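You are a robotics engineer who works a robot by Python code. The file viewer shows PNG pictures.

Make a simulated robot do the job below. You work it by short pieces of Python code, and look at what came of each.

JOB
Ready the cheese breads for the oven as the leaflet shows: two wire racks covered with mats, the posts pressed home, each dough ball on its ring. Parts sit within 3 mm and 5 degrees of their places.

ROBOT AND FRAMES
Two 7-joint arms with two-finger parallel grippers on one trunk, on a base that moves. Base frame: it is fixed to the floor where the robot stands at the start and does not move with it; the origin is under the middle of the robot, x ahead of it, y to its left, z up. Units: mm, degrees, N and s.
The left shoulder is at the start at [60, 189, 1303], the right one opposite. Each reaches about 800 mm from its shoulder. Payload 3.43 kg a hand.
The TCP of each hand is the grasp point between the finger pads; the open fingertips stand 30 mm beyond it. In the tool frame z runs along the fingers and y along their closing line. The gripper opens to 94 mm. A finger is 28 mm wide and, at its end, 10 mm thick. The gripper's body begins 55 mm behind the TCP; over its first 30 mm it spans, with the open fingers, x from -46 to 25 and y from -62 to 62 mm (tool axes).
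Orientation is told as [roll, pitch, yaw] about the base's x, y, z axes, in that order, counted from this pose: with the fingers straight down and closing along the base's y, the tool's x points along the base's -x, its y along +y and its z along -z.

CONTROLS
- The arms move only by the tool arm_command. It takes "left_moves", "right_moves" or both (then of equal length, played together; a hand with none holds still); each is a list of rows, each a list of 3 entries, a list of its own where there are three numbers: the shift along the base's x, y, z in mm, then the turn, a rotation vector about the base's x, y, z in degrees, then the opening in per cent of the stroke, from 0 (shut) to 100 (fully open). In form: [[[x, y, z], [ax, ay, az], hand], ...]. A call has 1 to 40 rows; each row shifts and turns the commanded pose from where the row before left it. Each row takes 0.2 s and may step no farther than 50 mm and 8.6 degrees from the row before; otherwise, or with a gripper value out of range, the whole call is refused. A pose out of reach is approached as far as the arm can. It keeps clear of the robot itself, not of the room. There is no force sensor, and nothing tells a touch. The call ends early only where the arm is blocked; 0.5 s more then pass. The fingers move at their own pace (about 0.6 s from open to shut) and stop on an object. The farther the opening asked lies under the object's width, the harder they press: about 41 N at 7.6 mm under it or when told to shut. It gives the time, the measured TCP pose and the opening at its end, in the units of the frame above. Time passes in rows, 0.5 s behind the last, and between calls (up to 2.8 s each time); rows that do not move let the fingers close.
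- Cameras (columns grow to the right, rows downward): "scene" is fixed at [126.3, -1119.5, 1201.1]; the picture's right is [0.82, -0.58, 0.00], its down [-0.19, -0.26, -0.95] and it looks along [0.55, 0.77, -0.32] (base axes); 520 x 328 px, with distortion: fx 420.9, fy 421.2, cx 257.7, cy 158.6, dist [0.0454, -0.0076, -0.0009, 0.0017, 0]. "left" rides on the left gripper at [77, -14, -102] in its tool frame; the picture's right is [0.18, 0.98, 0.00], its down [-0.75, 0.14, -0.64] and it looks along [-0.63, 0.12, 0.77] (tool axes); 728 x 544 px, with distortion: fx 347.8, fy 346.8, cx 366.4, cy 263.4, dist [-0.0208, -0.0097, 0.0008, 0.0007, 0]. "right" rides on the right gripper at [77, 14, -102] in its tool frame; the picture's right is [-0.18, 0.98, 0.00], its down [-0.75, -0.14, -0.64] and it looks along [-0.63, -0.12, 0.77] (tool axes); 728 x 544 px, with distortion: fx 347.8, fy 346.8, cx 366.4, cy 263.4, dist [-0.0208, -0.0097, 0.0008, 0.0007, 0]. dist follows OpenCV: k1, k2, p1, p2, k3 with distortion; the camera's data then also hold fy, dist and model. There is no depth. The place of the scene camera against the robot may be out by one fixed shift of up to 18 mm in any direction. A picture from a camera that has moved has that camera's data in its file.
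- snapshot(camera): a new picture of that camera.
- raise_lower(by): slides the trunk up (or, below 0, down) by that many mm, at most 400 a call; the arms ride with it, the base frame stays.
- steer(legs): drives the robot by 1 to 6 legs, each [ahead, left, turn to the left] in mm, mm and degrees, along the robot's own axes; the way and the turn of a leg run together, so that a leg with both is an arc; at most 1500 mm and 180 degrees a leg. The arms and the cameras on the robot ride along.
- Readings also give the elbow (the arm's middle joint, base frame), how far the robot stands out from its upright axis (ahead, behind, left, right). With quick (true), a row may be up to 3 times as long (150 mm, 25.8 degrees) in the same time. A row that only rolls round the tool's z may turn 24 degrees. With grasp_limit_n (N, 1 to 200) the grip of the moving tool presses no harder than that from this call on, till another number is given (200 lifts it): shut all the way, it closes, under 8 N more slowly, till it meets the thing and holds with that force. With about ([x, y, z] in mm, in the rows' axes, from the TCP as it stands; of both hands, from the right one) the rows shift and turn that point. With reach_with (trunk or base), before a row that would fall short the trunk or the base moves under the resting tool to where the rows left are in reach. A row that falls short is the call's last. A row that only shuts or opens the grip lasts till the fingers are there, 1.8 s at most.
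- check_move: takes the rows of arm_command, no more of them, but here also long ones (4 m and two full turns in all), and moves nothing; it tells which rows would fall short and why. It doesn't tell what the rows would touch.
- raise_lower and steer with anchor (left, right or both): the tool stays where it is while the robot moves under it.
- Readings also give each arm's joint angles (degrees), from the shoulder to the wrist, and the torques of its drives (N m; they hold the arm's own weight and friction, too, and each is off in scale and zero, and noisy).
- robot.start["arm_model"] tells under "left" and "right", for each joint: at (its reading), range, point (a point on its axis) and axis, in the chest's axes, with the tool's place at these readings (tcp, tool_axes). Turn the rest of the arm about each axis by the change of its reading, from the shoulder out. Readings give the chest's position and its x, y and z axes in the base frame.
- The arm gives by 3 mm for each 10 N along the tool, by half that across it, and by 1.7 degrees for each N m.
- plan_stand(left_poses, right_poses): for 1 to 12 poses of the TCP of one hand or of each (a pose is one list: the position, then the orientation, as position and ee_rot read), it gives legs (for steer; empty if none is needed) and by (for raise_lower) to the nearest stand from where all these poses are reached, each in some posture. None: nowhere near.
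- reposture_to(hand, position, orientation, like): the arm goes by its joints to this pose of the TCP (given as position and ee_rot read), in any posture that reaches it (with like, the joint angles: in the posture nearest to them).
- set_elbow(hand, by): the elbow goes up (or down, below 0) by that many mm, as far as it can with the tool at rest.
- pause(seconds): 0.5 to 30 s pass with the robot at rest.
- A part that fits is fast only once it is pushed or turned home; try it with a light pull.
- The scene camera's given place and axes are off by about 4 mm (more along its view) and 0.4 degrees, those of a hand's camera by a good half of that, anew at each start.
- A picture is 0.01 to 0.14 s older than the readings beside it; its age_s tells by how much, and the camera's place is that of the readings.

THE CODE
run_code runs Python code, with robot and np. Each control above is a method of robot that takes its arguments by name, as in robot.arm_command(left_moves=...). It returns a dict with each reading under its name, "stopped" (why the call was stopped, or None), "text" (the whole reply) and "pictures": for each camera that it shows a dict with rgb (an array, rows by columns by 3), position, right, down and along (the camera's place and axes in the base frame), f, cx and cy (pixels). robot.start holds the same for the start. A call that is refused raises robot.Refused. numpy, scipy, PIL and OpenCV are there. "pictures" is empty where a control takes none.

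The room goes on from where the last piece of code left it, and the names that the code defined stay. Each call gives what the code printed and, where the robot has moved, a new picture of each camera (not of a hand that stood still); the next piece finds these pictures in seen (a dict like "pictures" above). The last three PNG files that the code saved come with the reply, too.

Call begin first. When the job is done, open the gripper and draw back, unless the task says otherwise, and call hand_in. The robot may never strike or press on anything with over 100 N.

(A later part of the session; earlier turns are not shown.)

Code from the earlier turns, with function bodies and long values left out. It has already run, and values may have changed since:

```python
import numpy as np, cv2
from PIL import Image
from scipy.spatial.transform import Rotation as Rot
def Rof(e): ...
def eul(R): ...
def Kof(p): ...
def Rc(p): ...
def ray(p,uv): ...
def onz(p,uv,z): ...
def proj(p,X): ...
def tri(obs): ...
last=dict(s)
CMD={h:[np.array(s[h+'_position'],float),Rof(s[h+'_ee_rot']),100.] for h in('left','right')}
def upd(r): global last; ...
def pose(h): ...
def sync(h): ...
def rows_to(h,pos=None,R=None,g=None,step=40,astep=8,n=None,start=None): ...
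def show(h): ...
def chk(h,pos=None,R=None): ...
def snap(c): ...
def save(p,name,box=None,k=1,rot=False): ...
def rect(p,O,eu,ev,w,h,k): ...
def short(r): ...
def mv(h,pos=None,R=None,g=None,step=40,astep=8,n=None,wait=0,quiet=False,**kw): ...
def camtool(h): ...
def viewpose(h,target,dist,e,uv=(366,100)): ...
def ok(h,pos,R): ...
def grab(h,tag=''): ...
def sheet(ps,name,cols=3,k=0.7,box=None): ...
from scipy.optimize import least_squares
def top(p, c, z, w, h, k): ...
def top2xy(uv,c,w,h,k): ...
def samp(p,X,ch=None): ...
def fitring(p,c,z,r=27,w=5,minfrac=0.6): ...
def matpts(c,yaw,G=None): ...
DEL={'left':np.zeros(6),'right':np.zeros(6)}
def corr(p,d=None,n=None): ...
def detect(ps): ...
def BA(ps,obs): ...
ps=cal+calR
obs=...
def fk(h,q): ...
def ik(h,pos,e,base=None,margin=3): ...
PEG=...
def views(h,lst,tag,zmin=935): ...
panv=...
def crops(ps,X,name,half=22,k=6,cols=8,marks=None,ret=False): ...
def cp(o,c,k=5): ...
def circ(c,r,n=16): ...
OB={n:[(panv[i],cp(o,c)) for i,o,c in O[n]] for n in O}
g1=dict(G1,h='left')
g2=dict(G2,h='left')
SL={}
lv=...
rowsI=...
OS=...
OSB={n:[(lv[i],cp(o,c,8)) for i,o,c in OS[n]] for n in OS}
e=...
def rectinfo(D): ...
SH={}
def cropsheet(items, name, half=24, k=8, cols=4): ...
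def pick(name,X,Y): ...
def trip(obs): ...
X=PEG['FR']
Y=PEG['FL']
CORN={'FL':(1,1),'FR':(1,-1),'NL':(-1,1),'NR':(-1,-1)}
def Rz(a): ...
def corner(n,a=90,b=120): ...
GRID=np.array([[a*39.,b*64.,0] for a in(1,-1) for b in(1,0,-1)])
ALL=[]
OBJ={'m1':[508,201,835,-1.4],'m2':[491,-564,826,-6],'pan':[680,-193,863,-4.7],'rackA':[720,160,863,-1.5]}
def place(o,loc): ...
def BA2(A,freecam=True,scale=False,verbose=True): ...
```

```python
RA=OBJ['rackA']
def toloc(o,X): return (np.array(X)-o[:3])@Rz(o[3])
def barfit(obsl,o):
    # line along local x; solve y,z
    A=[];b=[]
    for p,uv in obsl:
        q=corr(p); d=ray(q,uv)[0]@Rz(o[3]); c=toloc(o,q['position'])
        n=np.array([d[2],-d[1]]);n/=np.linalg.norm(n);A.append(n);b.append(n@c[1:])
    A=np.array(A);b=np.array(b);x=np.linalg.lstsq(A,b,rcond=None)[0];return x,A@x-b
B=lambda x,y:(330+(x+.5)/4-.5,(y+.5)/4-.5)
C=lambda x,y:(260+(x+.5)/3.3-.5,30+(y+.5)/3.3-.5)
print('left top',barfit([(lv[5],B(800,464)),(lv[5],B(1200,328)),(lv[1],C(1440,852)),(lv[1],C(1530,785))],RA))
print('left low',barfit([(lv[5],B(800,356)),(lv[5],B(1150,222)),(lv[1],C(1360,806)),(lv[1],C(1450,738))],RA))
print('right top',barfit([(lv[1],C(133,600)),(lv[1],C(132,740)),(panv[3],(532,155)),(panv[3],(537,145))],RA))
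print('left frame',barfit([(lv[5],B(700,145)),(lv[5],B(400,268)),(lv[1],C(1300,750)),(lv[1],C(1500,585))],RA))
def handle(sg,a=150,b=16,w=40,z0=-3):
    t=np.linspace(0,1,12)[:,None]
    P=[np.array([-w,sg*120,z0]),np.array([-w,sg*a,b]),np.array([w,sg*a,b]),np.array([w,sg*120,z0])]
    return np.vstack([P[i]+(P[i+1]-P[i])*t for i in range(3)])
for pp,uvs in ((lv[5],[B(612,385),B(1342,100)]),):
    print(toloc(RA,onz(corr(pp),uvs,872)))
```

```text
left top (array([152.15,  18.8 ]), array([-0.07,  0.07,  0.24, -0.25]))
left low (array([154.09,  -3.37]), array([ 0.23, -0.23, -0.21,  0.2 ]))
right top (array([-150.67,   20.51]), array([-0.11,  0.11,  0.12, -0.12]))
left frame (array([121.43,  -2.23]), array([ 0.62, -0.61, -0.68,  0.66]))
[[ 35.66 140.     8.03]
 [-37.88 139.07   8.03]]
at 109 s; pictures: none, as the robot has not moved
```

```python
SG={'left':1,'right':-1}
def gpose(o,h,tilt,loc,depth):
    # loc: local contact point (left side), depth: distance of the contact from the fingertip
    R=Rz(o[3])@Rof([0,tilt,0]); c=place(o,[loc[0],SG[h]*loc[1],loc[2]])
    return c-R[:,2]*(30-depth),R
for tilt in(-10,-15,-20):
  for nm in('rackA','pan'):
    for dz in(-20,0,80):
        o=OBJ[nm]+[0,0,dz,0]
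        print(tilt,nm,dz,[ik(h,*gpose(o,h,tilt,[0,151,19.5],11)) for h in SG])
```

```text
-10 rackA -20 [(0.0, array([ 18.,  73.,   4.,  59.,   5.,  35., -20.])), (0.0, array([-25.,  81.,   7.,  35.,  -5.,  48.,  27.]))]
-10 rackA 0 [(0.0, array([ 18.,  68.,   9.,  57.,   5.,  36., -20.])), (0.0, array([-25.,  77.,   8.,  38.,  -5.,  48.,  27.]))]
-10 rackA 80 [(0.0, array([ 18.,  57.,  10.,  61.,   4.,  43., -19.])), (0.0, array([-25.,  69.,   1.,  49.,  -5.,  52.,  26.]))]
-10 pan -20 [(0.0, array([-21.,  72.,   6.,  58.,  -6.,  35.,  24.])), (0.0, array([ 13.,  64.,  12.,  67.,   5.,  27., -16.]))]
-10 pan 0 [(0.0, array([-21.,  68.,   9.,  58.,  -6.,  36.,  24.])), (0.0, array([ 13.,  61.,  12.,  69.,   4.,  28., -15.]))]
-10 pan 80 [(0.0, array([-21.,  58.,   7.,  63.,  -5.,  42.,  23.])), (0.0, array([ 13.,  51.,  10.,  74.,   4.,  35., -15.]))]
-15 rackA -20 [(0.0, array([ 19.,  72.,  -0.,  69.,  10.,  25., -26.])), (0.0, array([-26.,  75.,  11.,  44., -10.,  37.,  32.]))]
-15 rackA 0 [(0.0, array([ 19.,  67.,   5.,  68.,  10.,  26., -25.])), (0.0, array([-26.,  74.,   6.,  50., -10.,  37.,  32.]))]
-15 rackA 80 [(0.0, array([ 18.,  53.,  12.,  67.,   8.,  34., -23.])), (0.0, array([-26.,  61.,  11.,  52.,  -9.,  43.,  30.]))]
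-15 pan -20 [(0.0, array([-22.,  68.,  10.,  63., -12.,  26.,  30.])), (0.0, array([ 14.,  62.,  13.,  73.,  10.,  18., -22.]))]
-15 pan 0 [(0.0, array([-22.,  65.,  10.,  65., -11.,  27.,  30.])), (0.0, array([ 14.,  59.,  13.,  75.,  10.,  19., -21.]))]
-15 pan 80 [(0.0, array([-22.,  54.,   9.,  70.,  -9.,  34.,  28.])), (0.0, array([ 14.,  48.,  12.,  79.,   7.,  27., -18.]))]
-20 rackA -20 [(0.0, array([  19.,   75.,  -10.,   81., -158.,  -16.,  142.])), (0.0, array([ -27.,   82.,  -12.,   67.,  161.,  -26., -139.]))]
-20 rackA 0 [(0.0, array([  19.,   68.,   -0.,   77., -160.,  -17.,  144.])), (0.8, array([ -27.,   79.,  -12.,   69.,  161.,  -27., -139.]))]
-20 rackA 80 [(0.0, array([ 19.,  51.,  12.,  74.,  14.,  25., -29.])), (0.0, array([-27.,  57.,  12.,  59., -15.,  34.,  36.]))]
-20 pan -20 [(0.0, array([-23.,  65.,  11.,  69., -24.,  18.,  43.])), (0.0, array([ 14.,  59.,  15.,  77.,  26.,  10., -38.]))]
-20 pan 0 [(0.0, array([-23.,  62.,  11.,  70., -22.,  19.,  41.])), (0.0, array([ 14.,  56.,  17.,  78.,  23.,  11., -34.]))]
-20 pan 80 [(0.0, array([-23.,  51.,  12.,  74., -17.,  26.,  35.])), (0.0, array([ 14.,  46.,  12.,  85.,  14.,  18., -26.]))]
at 109 s; pictures: none, as the robot has not moved
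```

```python
def mv2(T,g=None,step=30,astep=6,n=None,wait=0,quiet=False,**kw):
    # T: {hand:(pos,R)}
    gg=lambda h:(g[h] if isinstance(g,dict) else g)
    if n is None: n=max(len(rows_to(h,*T[h],None,step,astep)[0]) for h in T)
    rr={h:rows_to(h,*T[h],gg(h),n=n) for h in T}
    rows={h:rr[h][0]+[[[0,0,0],[0,0,0],float(rr[h][1][2])]]*wait for h in T}
    bad=False
    for i in range(0,n+wait,40):
        r=upd(robot.arm_command(**{h+'_moves':rows[h][i:i+40] for h in T},**kw))
        if r.get('stopped') or short(r): bad=True;break
    for h in T:
        CMD[h]=rr[h][1]
        if bad: sync(h)
    if bad: print('!!',short(r),r.get('stopped'))
    if not quiet:
        for h in T: show(h)
    return not bad
def asR(R): return Rof(R) if np.ndim(R)==1 else R
def err(h,pos,R):
    p_,R_=pose(h); return np.array(pos)-p_,Rot.from_matrix(asR(R)@R_.T).as_rotvec(degrees=True)
def servo(T,tol=0.6,atol=0.25,it=4,gain=0.8,axes=(1,1,1),quiet=False):
    for i in range(it):
        E={h:err(h,*T[h]) for h in T}
        if all(np.abs(E[h][0]*axes).max()<tol and np.abs(E[h][1]).max()<atol for h in T): break
        if any(np.linalg.norm(E[h][0]*axes)>8 for h in T): print('servo: large error');break
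        mv2({h:(CMD[h][0]+gain*E[h][0]*axes,Rot.from_rotvec(E[h][1]*gain*(np.abs(E[h][1]).max()>0.15),degrees=True).as_matrix()@CMD[h][1]) for h in T},n=1,wait=1,quiet=True)
    if not quiet:
        for h in T: print(h,'at',pose(h)[0],'err',*err(h,*T[h]),'open',last[h+'_opening'],'n',i)
def up(T,d): 
    d=np.array([0,0,d]) if np.ndim(d)==0 else np.array(d)
    return {h:(T[h][0]+d,T[h][1]) for h in T}
def rel(d,hs=('left','right')): return up({h:(CMD[h][0],CMD[h][1]) for h in hs},d)
def overlay(p,marks,name=None,box=(0,0,728,340),k=2,col=(255,0,0)):
    q=corr(p) if 'h' in p else p
    im=cv2.resize(p['rgb'][box[1]:box[3],box[0]:box[2]],None,fx=k,fy=k,interpolation=cv2.INTER_CUBIC)
    for m in marks:
        m=np.array(m).reshape(-1,3); c=(m-q['position'])@Rc(q).T; m=m[(c[:,2]>10)&(np.hypot(c[:,0],c[:,1])<1.6*c[:,2])]
        if len(m)==0: continue
        for a in (proj(q,m)-box[:2]+.5)*k-.5: cv2.circle(im,(int(round(a[0])),int(round(a[1]))),1,col,-1)
    if name: Image.fromarray(im).save(name)
    return im
def rackmarks(o): return [place(o,handle(1,151,19.5,37)),place(o,handle(-1,151,19.5,37))]+[circ(place(o,corner(n)),8) for n in CORN]
GA={h:gpose(OBJ['rackA'],h,-12,[0,151,19.5],12) for h in SG}
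mv2(up(GA,110),g=26)
mv2(up(GA,40),wait=1); servo(up(GA,40))
pa={h:grab(h) for h in SG}
sheet([overlay(pa[h],rackmarks(OBJ['rackA'])) for h in SG],'a.png',cols=1,k=1)
```

```text
left pos [ 720.6  311.9 1010.5] rot [  0.2 -11.9  -1.7] open 24.9 | cmd [ 719.98  311.69 1011.08] [  0.   -12.    -1.52]
right pos [ 712.3    9.3 1010.2] rot [ -0.2 -11.9  -1.7] open 24.0 | cmd [ 712.      9.8  1011.08] [  0.   -12.    -1.52]
left pos [719.6 311.3 941.8] rot [  0.2 -11.9  -1.7] open 24.9 | cmd [719.98 311.69 941.08] [  0.   -12.    -1.52]
right pos [710.1   9.  940.9] rot [ -0.2 -11.9  -1.7] open 24.0 | cmd [712.     9.8  941.08] [  0.   -12.    -1.52]
left at [720.6 312.1 942.1] err [-0.62 -0.41 -1.02] [ 0.2   0.1  -0.37] open 24.9 n 3
right at [712.    9.5 941. ] err [-0.    0.3   0.08] [-0.   -0.1   0.28] open 24.0 n 3
at 118 s; pictures: scene, right, left, a.png
```

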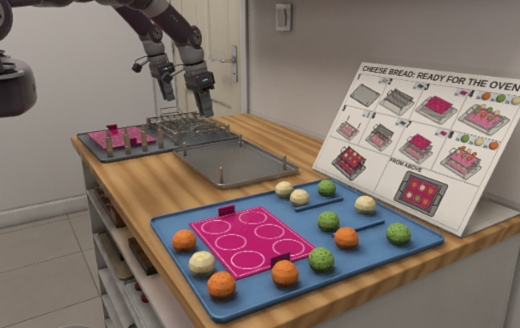

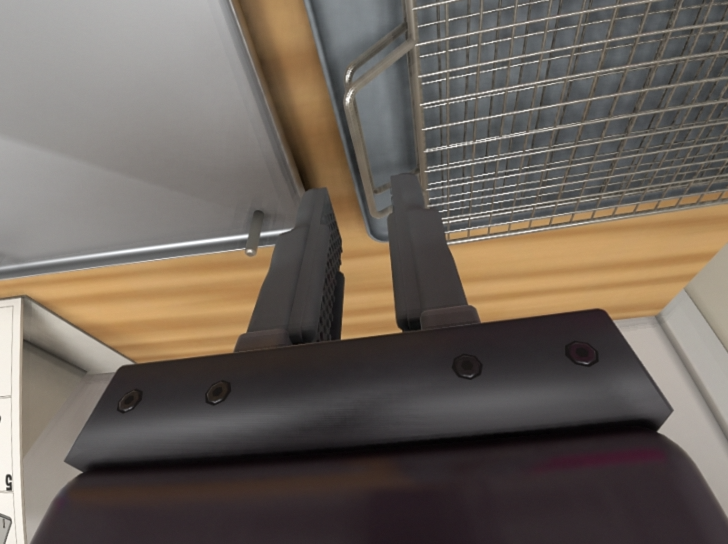

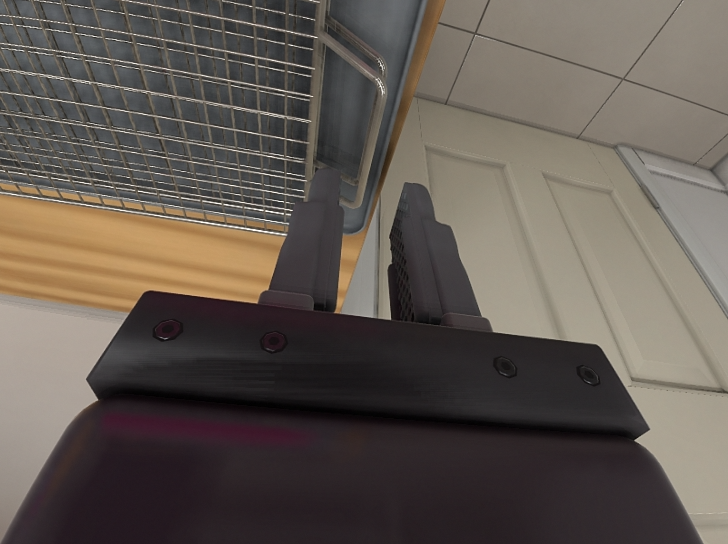

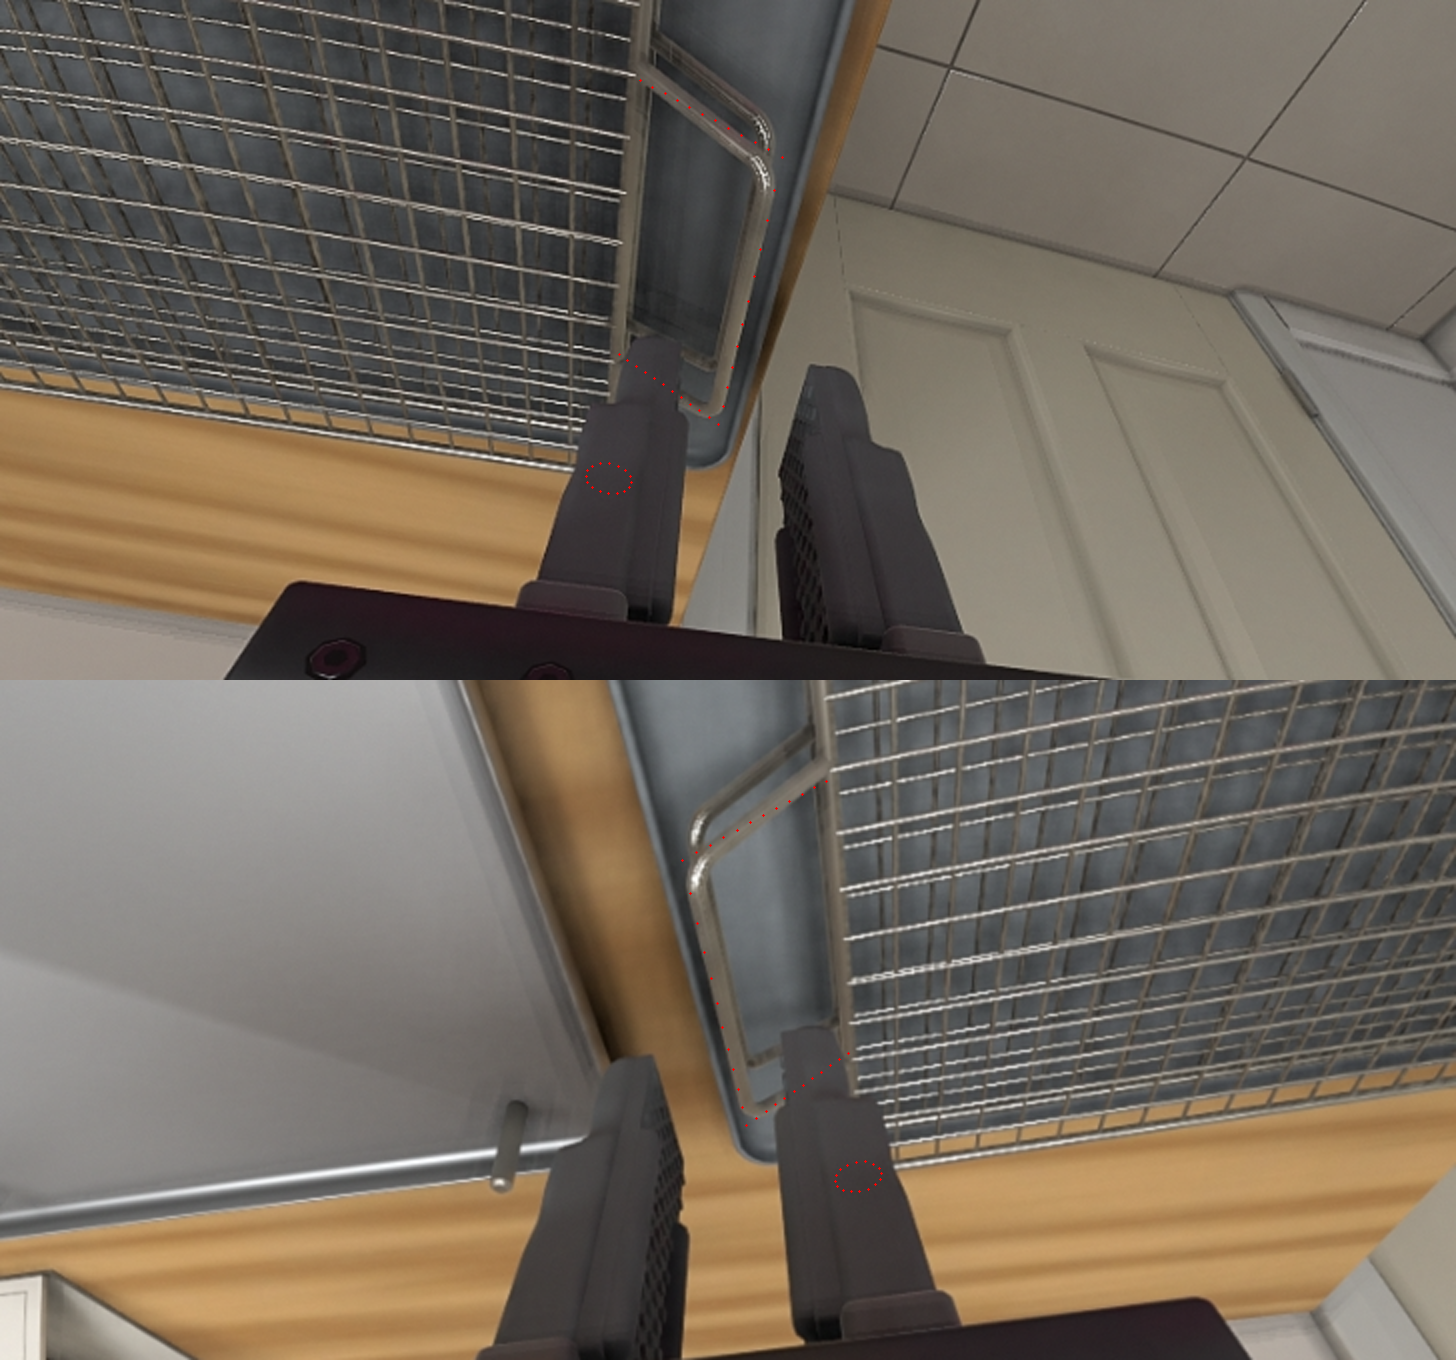

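```python
RA=OBJ['rackA']
print(barfit([(lv[5],B(800,464)),(lv[5],B(1200,328)),(lv[1],C(1440,852)),(lv[1],C(1530,785)),(pa['left'],(377.3,124.8)),(pa['left'],(363.8,179.8))],RA))
print(barfit([(lv[1],C(133,600)),(lv[1],C(132,740)),(panv[3],(532,155)),(panv[3],(537,145)),(pa['right'],(355.8,134.8)),(pa['right'],(368.3,189.8))],RA))
HB=[0,150,18.5]
GA={h:gpose(RA,h,-12,HB,11.5) for h in SG}
mv2(up(GA,18),g=22,wait=1); servo(up(GA,18),it=2)
mv2(rel(-18),step=8,wait=1); servo(GA,it=3)
pa={h:grab(h) for h in SG}
sheet([overlay(pa[h],rackmarks(OBJ['rackA']),box=(200,0,540,300),k=2.3) for h in SG],'a.png',cols=2,k=1)
```

```text
(array([149.96,  20.5 ]), array([ 0.49,  0.62, -0.15, -0.63, -0.07, -0.4 ]))
(array([-150.04,   19.72]), array([-0.84, -0.62,  0.09, -0.16,  0.85,  0.65]))
left pos [719.  309.7 921.2] rot [  0.4 -12.   -1.9] open 21.0 | cmd [719.85 310.69 918.56] [  0.   -12.    -1.52]
right pos [710.3   8.6 918. ] rot [  0.  -11.9  -1.8] open 21.3 | cmd [711.92  10.8  918.56] [  0.   -12.    -1.52]
left at [718.9 310.4 918.2] err [0.95 0.29 0.36] [ 0.1  -0.1   0.11] open 21.0 n 1
right at [711.5  10.1 919.5] err [ 0.42  0.7  -0.94] [ 0.01  0.4  -0.32] open 21.3 n 1
left pos [720.  310.1 898.9] rot [ -0.1 -11.9  -1.6] open 21.0 | cmd [718.66 311.17 898.83] [ -0.16 -12.08  -1.14]
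right pos [712.9   9.3 901.4] rot [  0.  -12.2  -1.2] open 21.3 | cmd [713.63  10.8  902.51] [ -0.   -12.24  -1.14]
left at [720.6 310.1 901. ] err [-0.75  0.59 -0.44] [ 0.1  -0.1   0.11] open 21.0 n 2
right at [710.9  10.3 901.4] err [ 1.02  0.5  -0.84] [0.   0.1  0.08] open 21.3 n 2
at 123 s; pictures: scene, right, left, a.png
```

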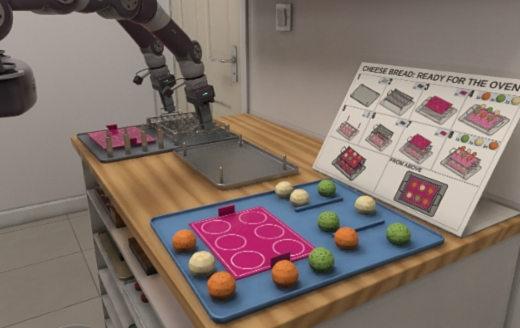

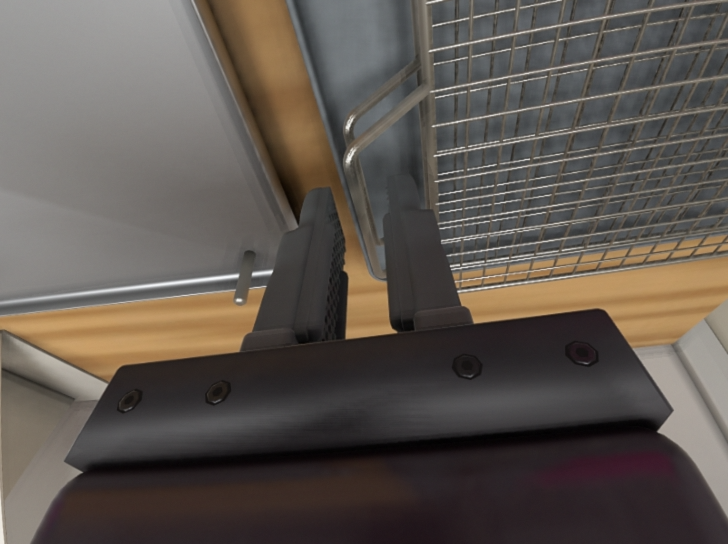

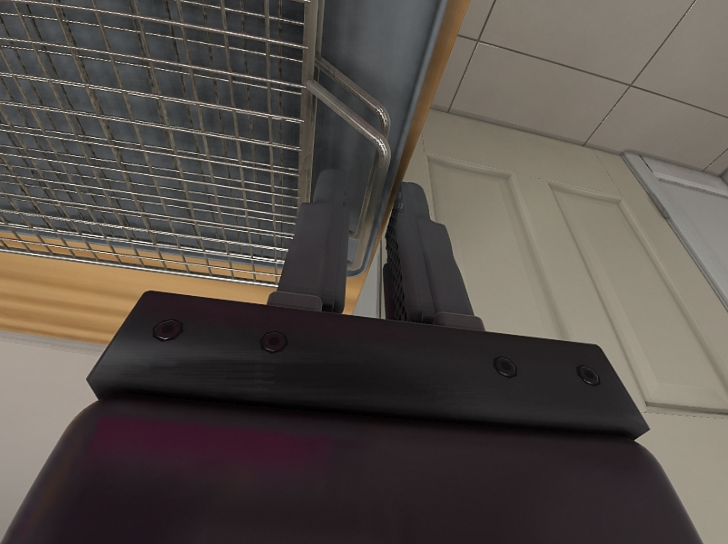

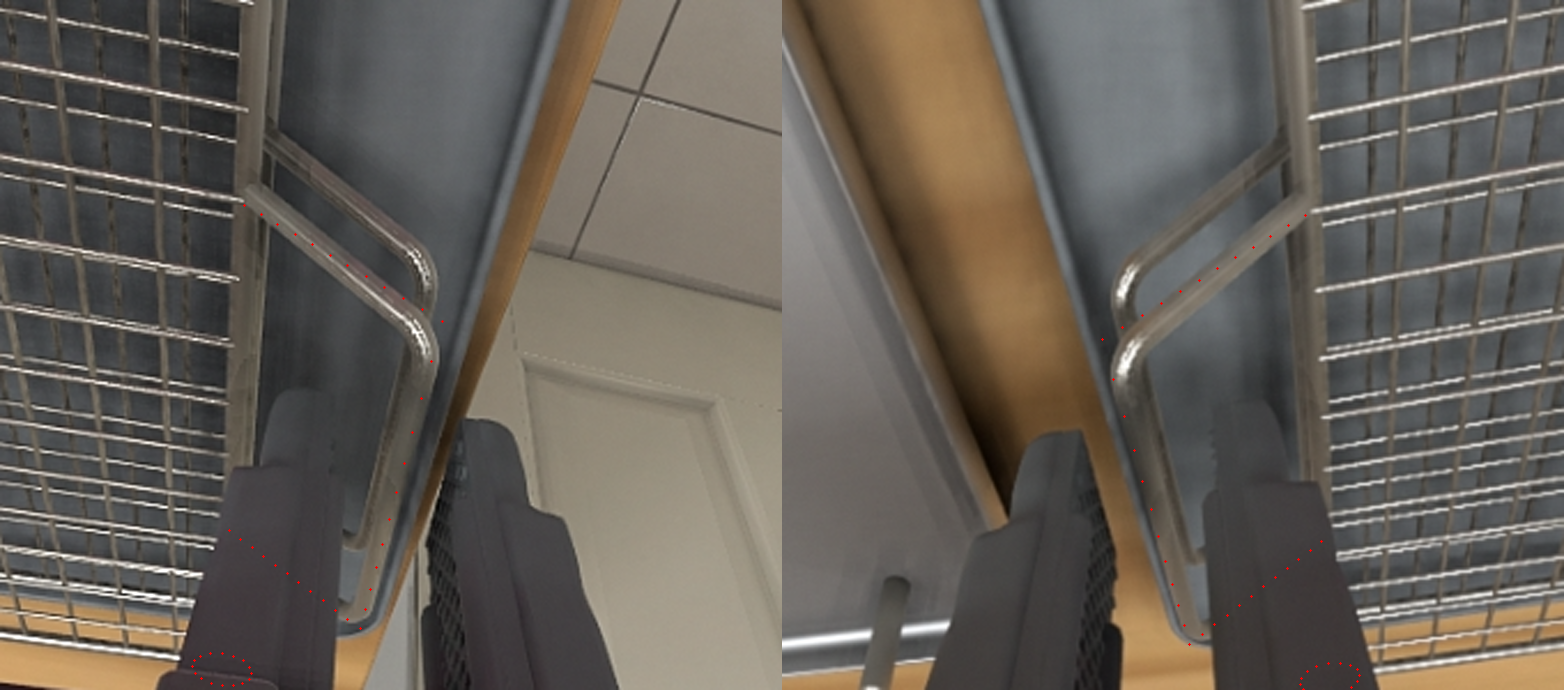

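```python
def rackmarks(o): return [place(o,handle(1,150,20,37.5)),place(o,handle(-1,150,20,37.5))]+[circ(place(o,corner(n)),8) for n in CORN]
pre={h:pose(h) for h in SG}
mv2(rel(0),g=0,n=1,wait=2,grasp_limit_n=200)
G0={h:pose(h) for h in SG}
pb={h:grab(h) for h in SG}
mv2(rel(14),step=5,wait=1)
pc={h:grab(h) for h in SG}
sheet([overlay(pb[h],rackmarks(RA),box=(150,0,590,320),k=1.75) for h in SG]+[overlay(pc[h],rackmarks(RA+[0,0,14,0]),box=(150,0,590,320),k=1.75) for h in SG],'a.png',cols=2,k=1)
```

```text
left pos [719.5 309.1 900.6] rot [  0.  -12.   -1.3] open 2.8 | cmd [719.1  311.95 899.94] [ -0.16 -12.08  -1.14]
right pos [710.5  11.7 900.6] rot [  0.1 -11.9  -1.4] open 2.8 | cmd [712.88  12.32 901.54] [ -0.08 -11.84  -1.42]
left pos [721.  310.7 914.9] rot [ -0.1 -12.   -1.3] open 2.8 | cmd [719.1  311.95 913.94] [ -0.16 -12.08  -1.14]
right pos [711.9  11.3 914.7] rot [  0.2 -11.8  -1.4] open 2.8 | cmd [712.88  12.32 915.54] [ -0.08 -11.84  -1.42]
at 125 s; pictures: scene, right, left, a.png
```

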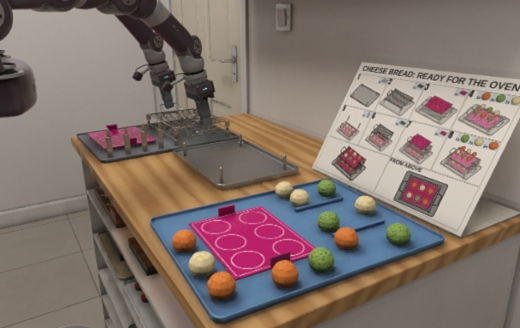

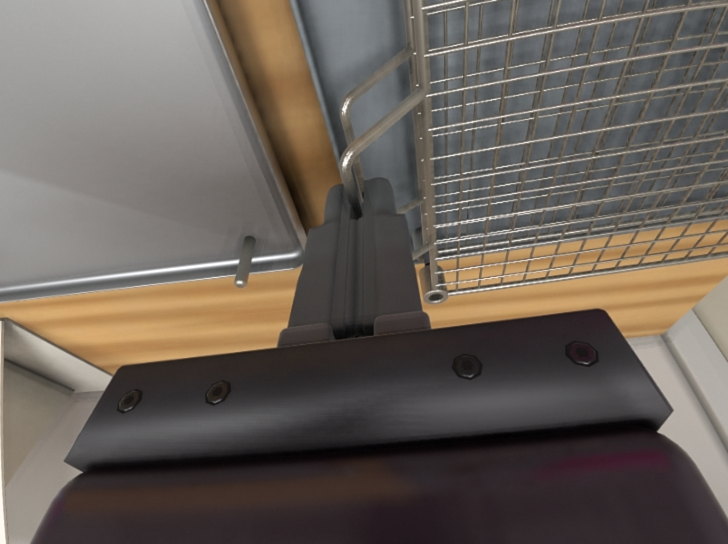

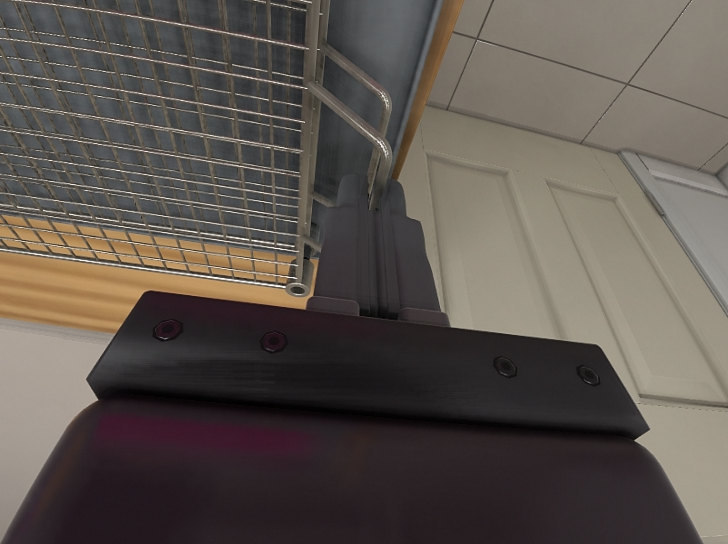

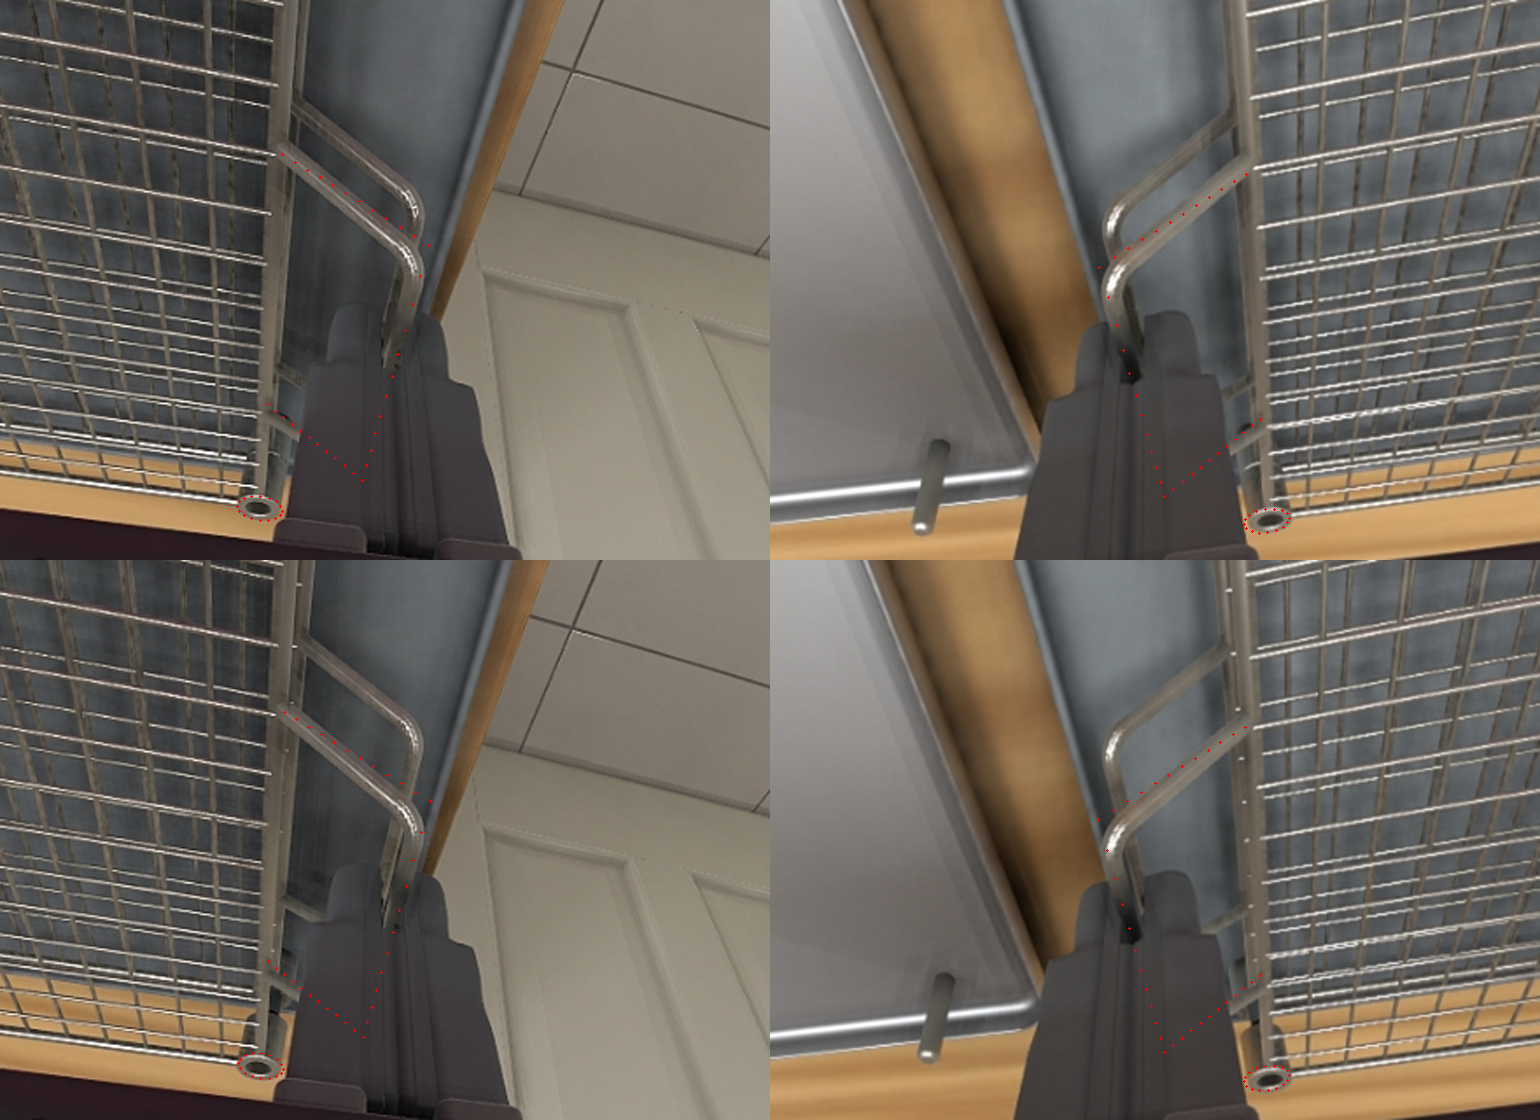

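```python
HOLD={}
def sethold(o,loc,poses):
    # offset of each held point in the tool frame, mean of several readings
    for h in SG:
        c=place(o,[loc[0],SG[h]*loc[1],loc[2]])
        off=np.mean([P[h][1].T@(c-P[h][0]) for P in poses],0); off[1]=0
        HOLD[h]=off
    HOLD['loc']=np.array(loc,float); print(HOLD)
def heldpose():
    c={h:pose(h)[0]+pose(h)[1]@HOLD[h] for h in SG}; d=c['left']-c['right']; m=(c['left']+c['right'])/2
    yaw=np.degrees(np.arctan2(-d[0],d[1])); roll=np.degrees(np.arctan2(d[2],np.hypot(d[0],d[1])))
    return np.r_[m-Rz(yaw)@[HOLD['loc'][0],0,HOLD['loc'][2]],yaw],roll,np.linalg.norm(d)
def rigid(c,d,rv):
    Q=Rot.from_rotvec(rv,degrees=True).as_matrix()
    return {h:(c+d+Q@(CMD[h][0]-c),Q@CMD[h][1]) for h in SG}
def carry(o,gain=1,step=20,wait=1,quiet=False,axes=(1,1,1)):
    cur,roll,L=heldpose(); o=np.array(o,float)
    mv2(rigid(cur[:3],gain*(o[:3]-cur[:3])*axes,gain*np.array([-roll*axes[2],0,o[3]-cur[3]])),step=step,wait=wait,quiet=True)
    cur,roll,L=heldpose()
    if not quiet: print('held',cur,'err',o-cur,'roll',round(roll,2),'L',round(L,1))
    return o-cur,roll
def carryto(o,tol=0.45,it=5,**kw):
    e,roll=carry(o,**kw)
    for i in range(it):
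        if np.abs(e[:2]).max()<tol and abs(e[3])<0.2 and abs(e[2])<1.2: break
        e,roll=carry(o,gain=0.6,**kw)
sethold(RA,[0,150,20],[pre,G0])
print(heldpose())
PN=OBJ['pan']
carry(RA+[0,0,70,0])
carry([720,PN[1],934,PN[3]],step=25)
carry(PN+[0,0,50,0])
carryto(PN+[0,0,26,0],step=8)
pc={h:grab(h) for h in SG}
def pegmarks(o): return [place(o,corner(n)) for n in CORN]+[circ(place(o,corner(n))-[0,0,2],3.8) for n in CORN]
hp=heldpose()[0]
cropsheet([(pc['left'],place(PN,corner('FL'))+[0,0,5],rackmarks(hp)+pegmarks(PN)),(pc['right'],place(PN,corner('FR'))+[0,0,5],rackmarks(hp)+pegmarks(PN))],'a.png',half=48,k=8)
save(snap('scene'),'b.png',box=(150,90,320,200),k=8)
```

```text
{'left': array([-0.06,  0.  , 17.22]), 'right': array([-1.42,  0.  , 17.71]), 'loc': array([  0., 150.,  20.])}
(array([720.77, 160.91, 877.86,  -1.48]), np.float64(0.0802775670770341), np.float64(299.44800716052134))
held [717.94 160.56 934.62  -1.5 ] err [ 1.79  0.08 -0.65 -0.02] roll 0.02 L 298.4
held [ 721.6  -197.08  933.96   -4.55] err [-1.6   3.77  0.04 -0.13] roll -0.01 L 297.9
held [ 681.64 -193.13  914.37   -4.58] err [-0.42 -0.18 -0.33 -0.1 ] roll 0.27 L 296.7
held [ 680.8  -192.37  890.48   -4.8 ] err [ 0.42 -0.95 -0.44  0.12] roll -0.31 L 296.6
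held [ 681.15 -192.9   890.08   -4.66] err [ 0.07 -0.42 -0.04 -0.02] roll -0.08 L 297.1
at 133 s; pictures: scene, right, left, a.png, b.png
```

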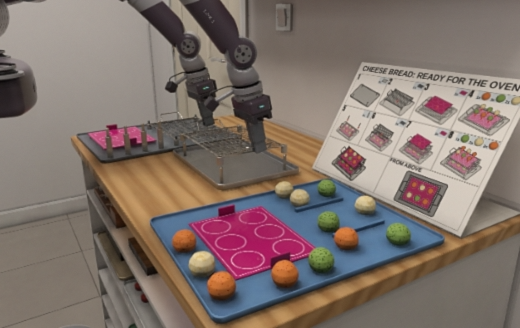

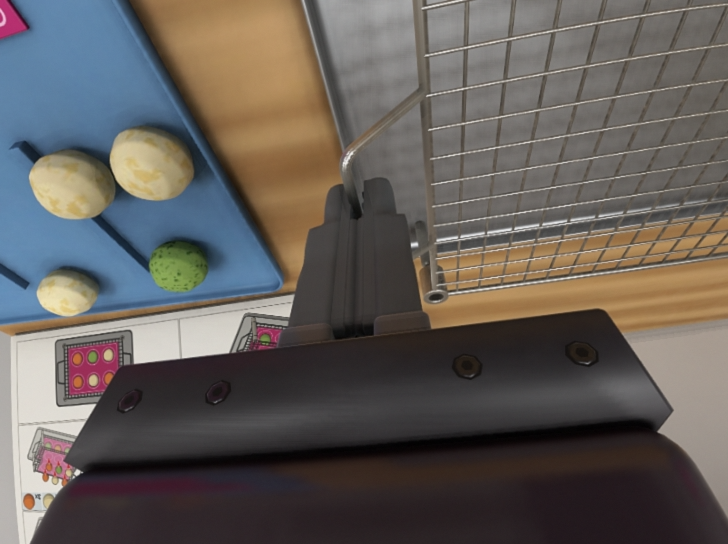

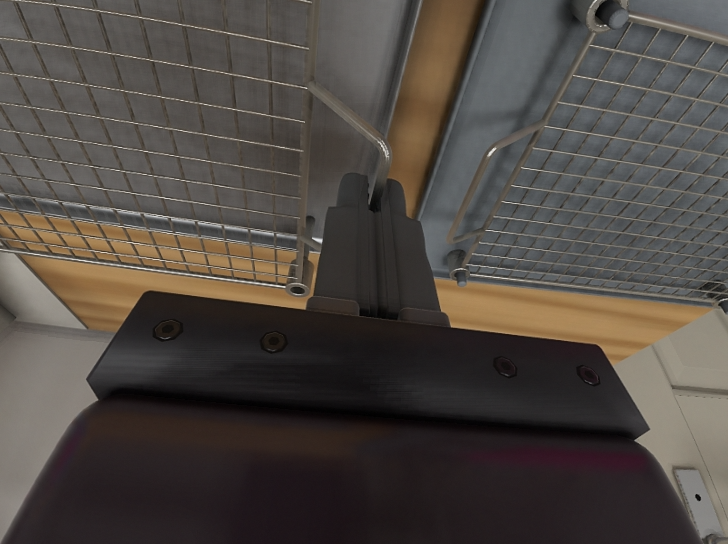

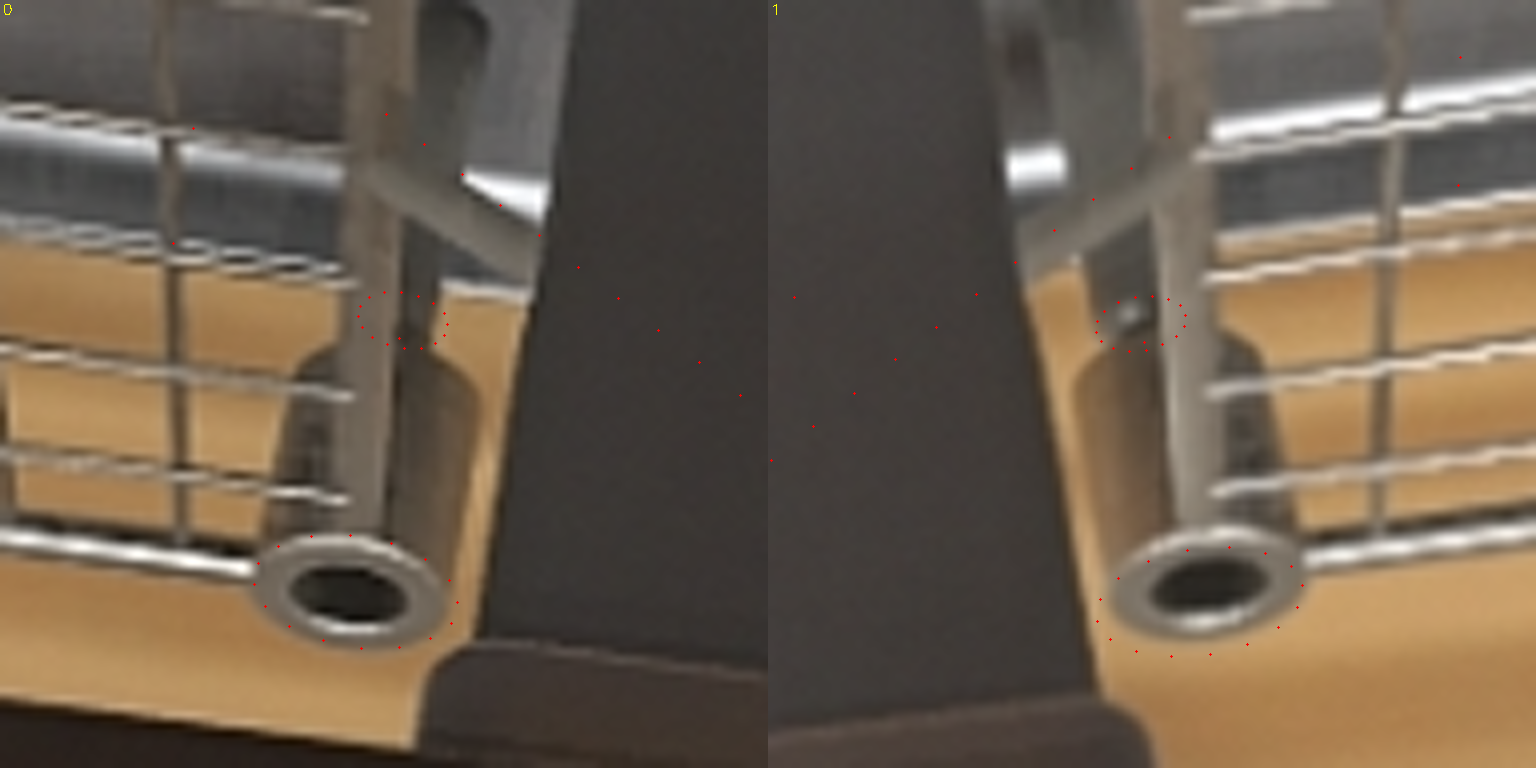

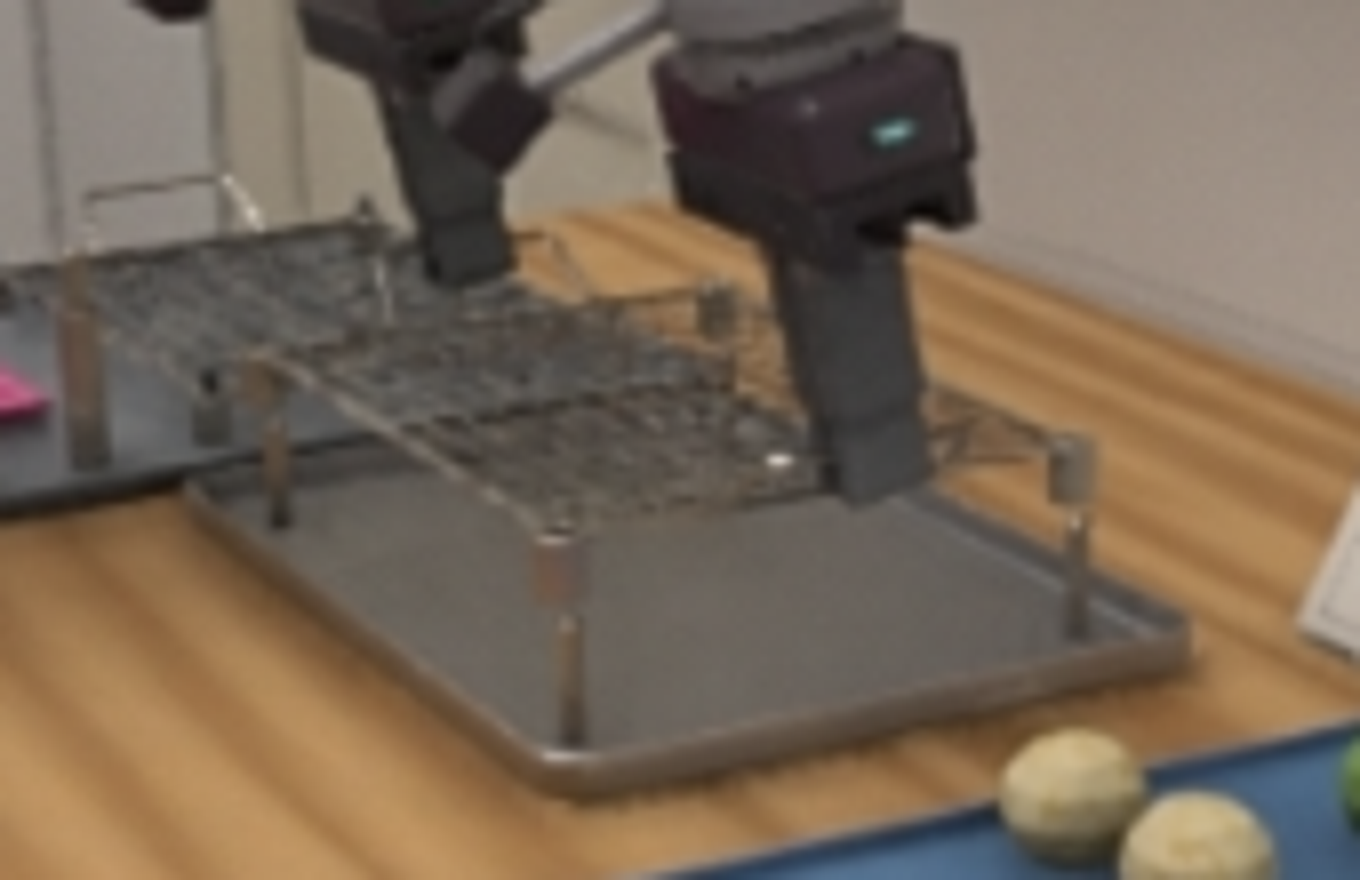

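```python
mv2(rel([0.7,-1.1,-3.5]),n=2,wait=2); print(heldpose())
def look_rack(o,z=5):
    global pc,hp
    pc={h:grab(h) for h in SG}; hp=heldpose()[0]
    cropsheet([(pc['left'],place(o,corner('FL'))+[0,0,z],rackmarks(hp)+pegmarks(o)),(pc['right'],place(o,corner('FR'))+[0,0,z],rackmarks(hp)+pegmarks(o))],'a.png',half=48,k=8)
look_rack(PN)
save(snap('scene'),'b.png',box=(170,120,305,195),k=11)
```

```text
left pos [689.8 -46.2 922.5] rot [ -0.3 -12.   -4.5] open 2.8 | cmd [689.18 -40.43 920.94] [ -0.34 -12.09  -4.48]
right pos [ 663.6 -340.5  923.6] rot [ -0.1 -12.1  -4.7] open 2.8 | cmd [ 665.33 -339.18  923.47] [ -0.26 -11.85  -4.75]
(array([ 681.05, -193.76,  886.13,   -4.8 ]), np.float64(-0.17584159868668006), np.float64(295.4125147943212))
at 134 s; pictures: scene, right, left, a.png, b.png
```

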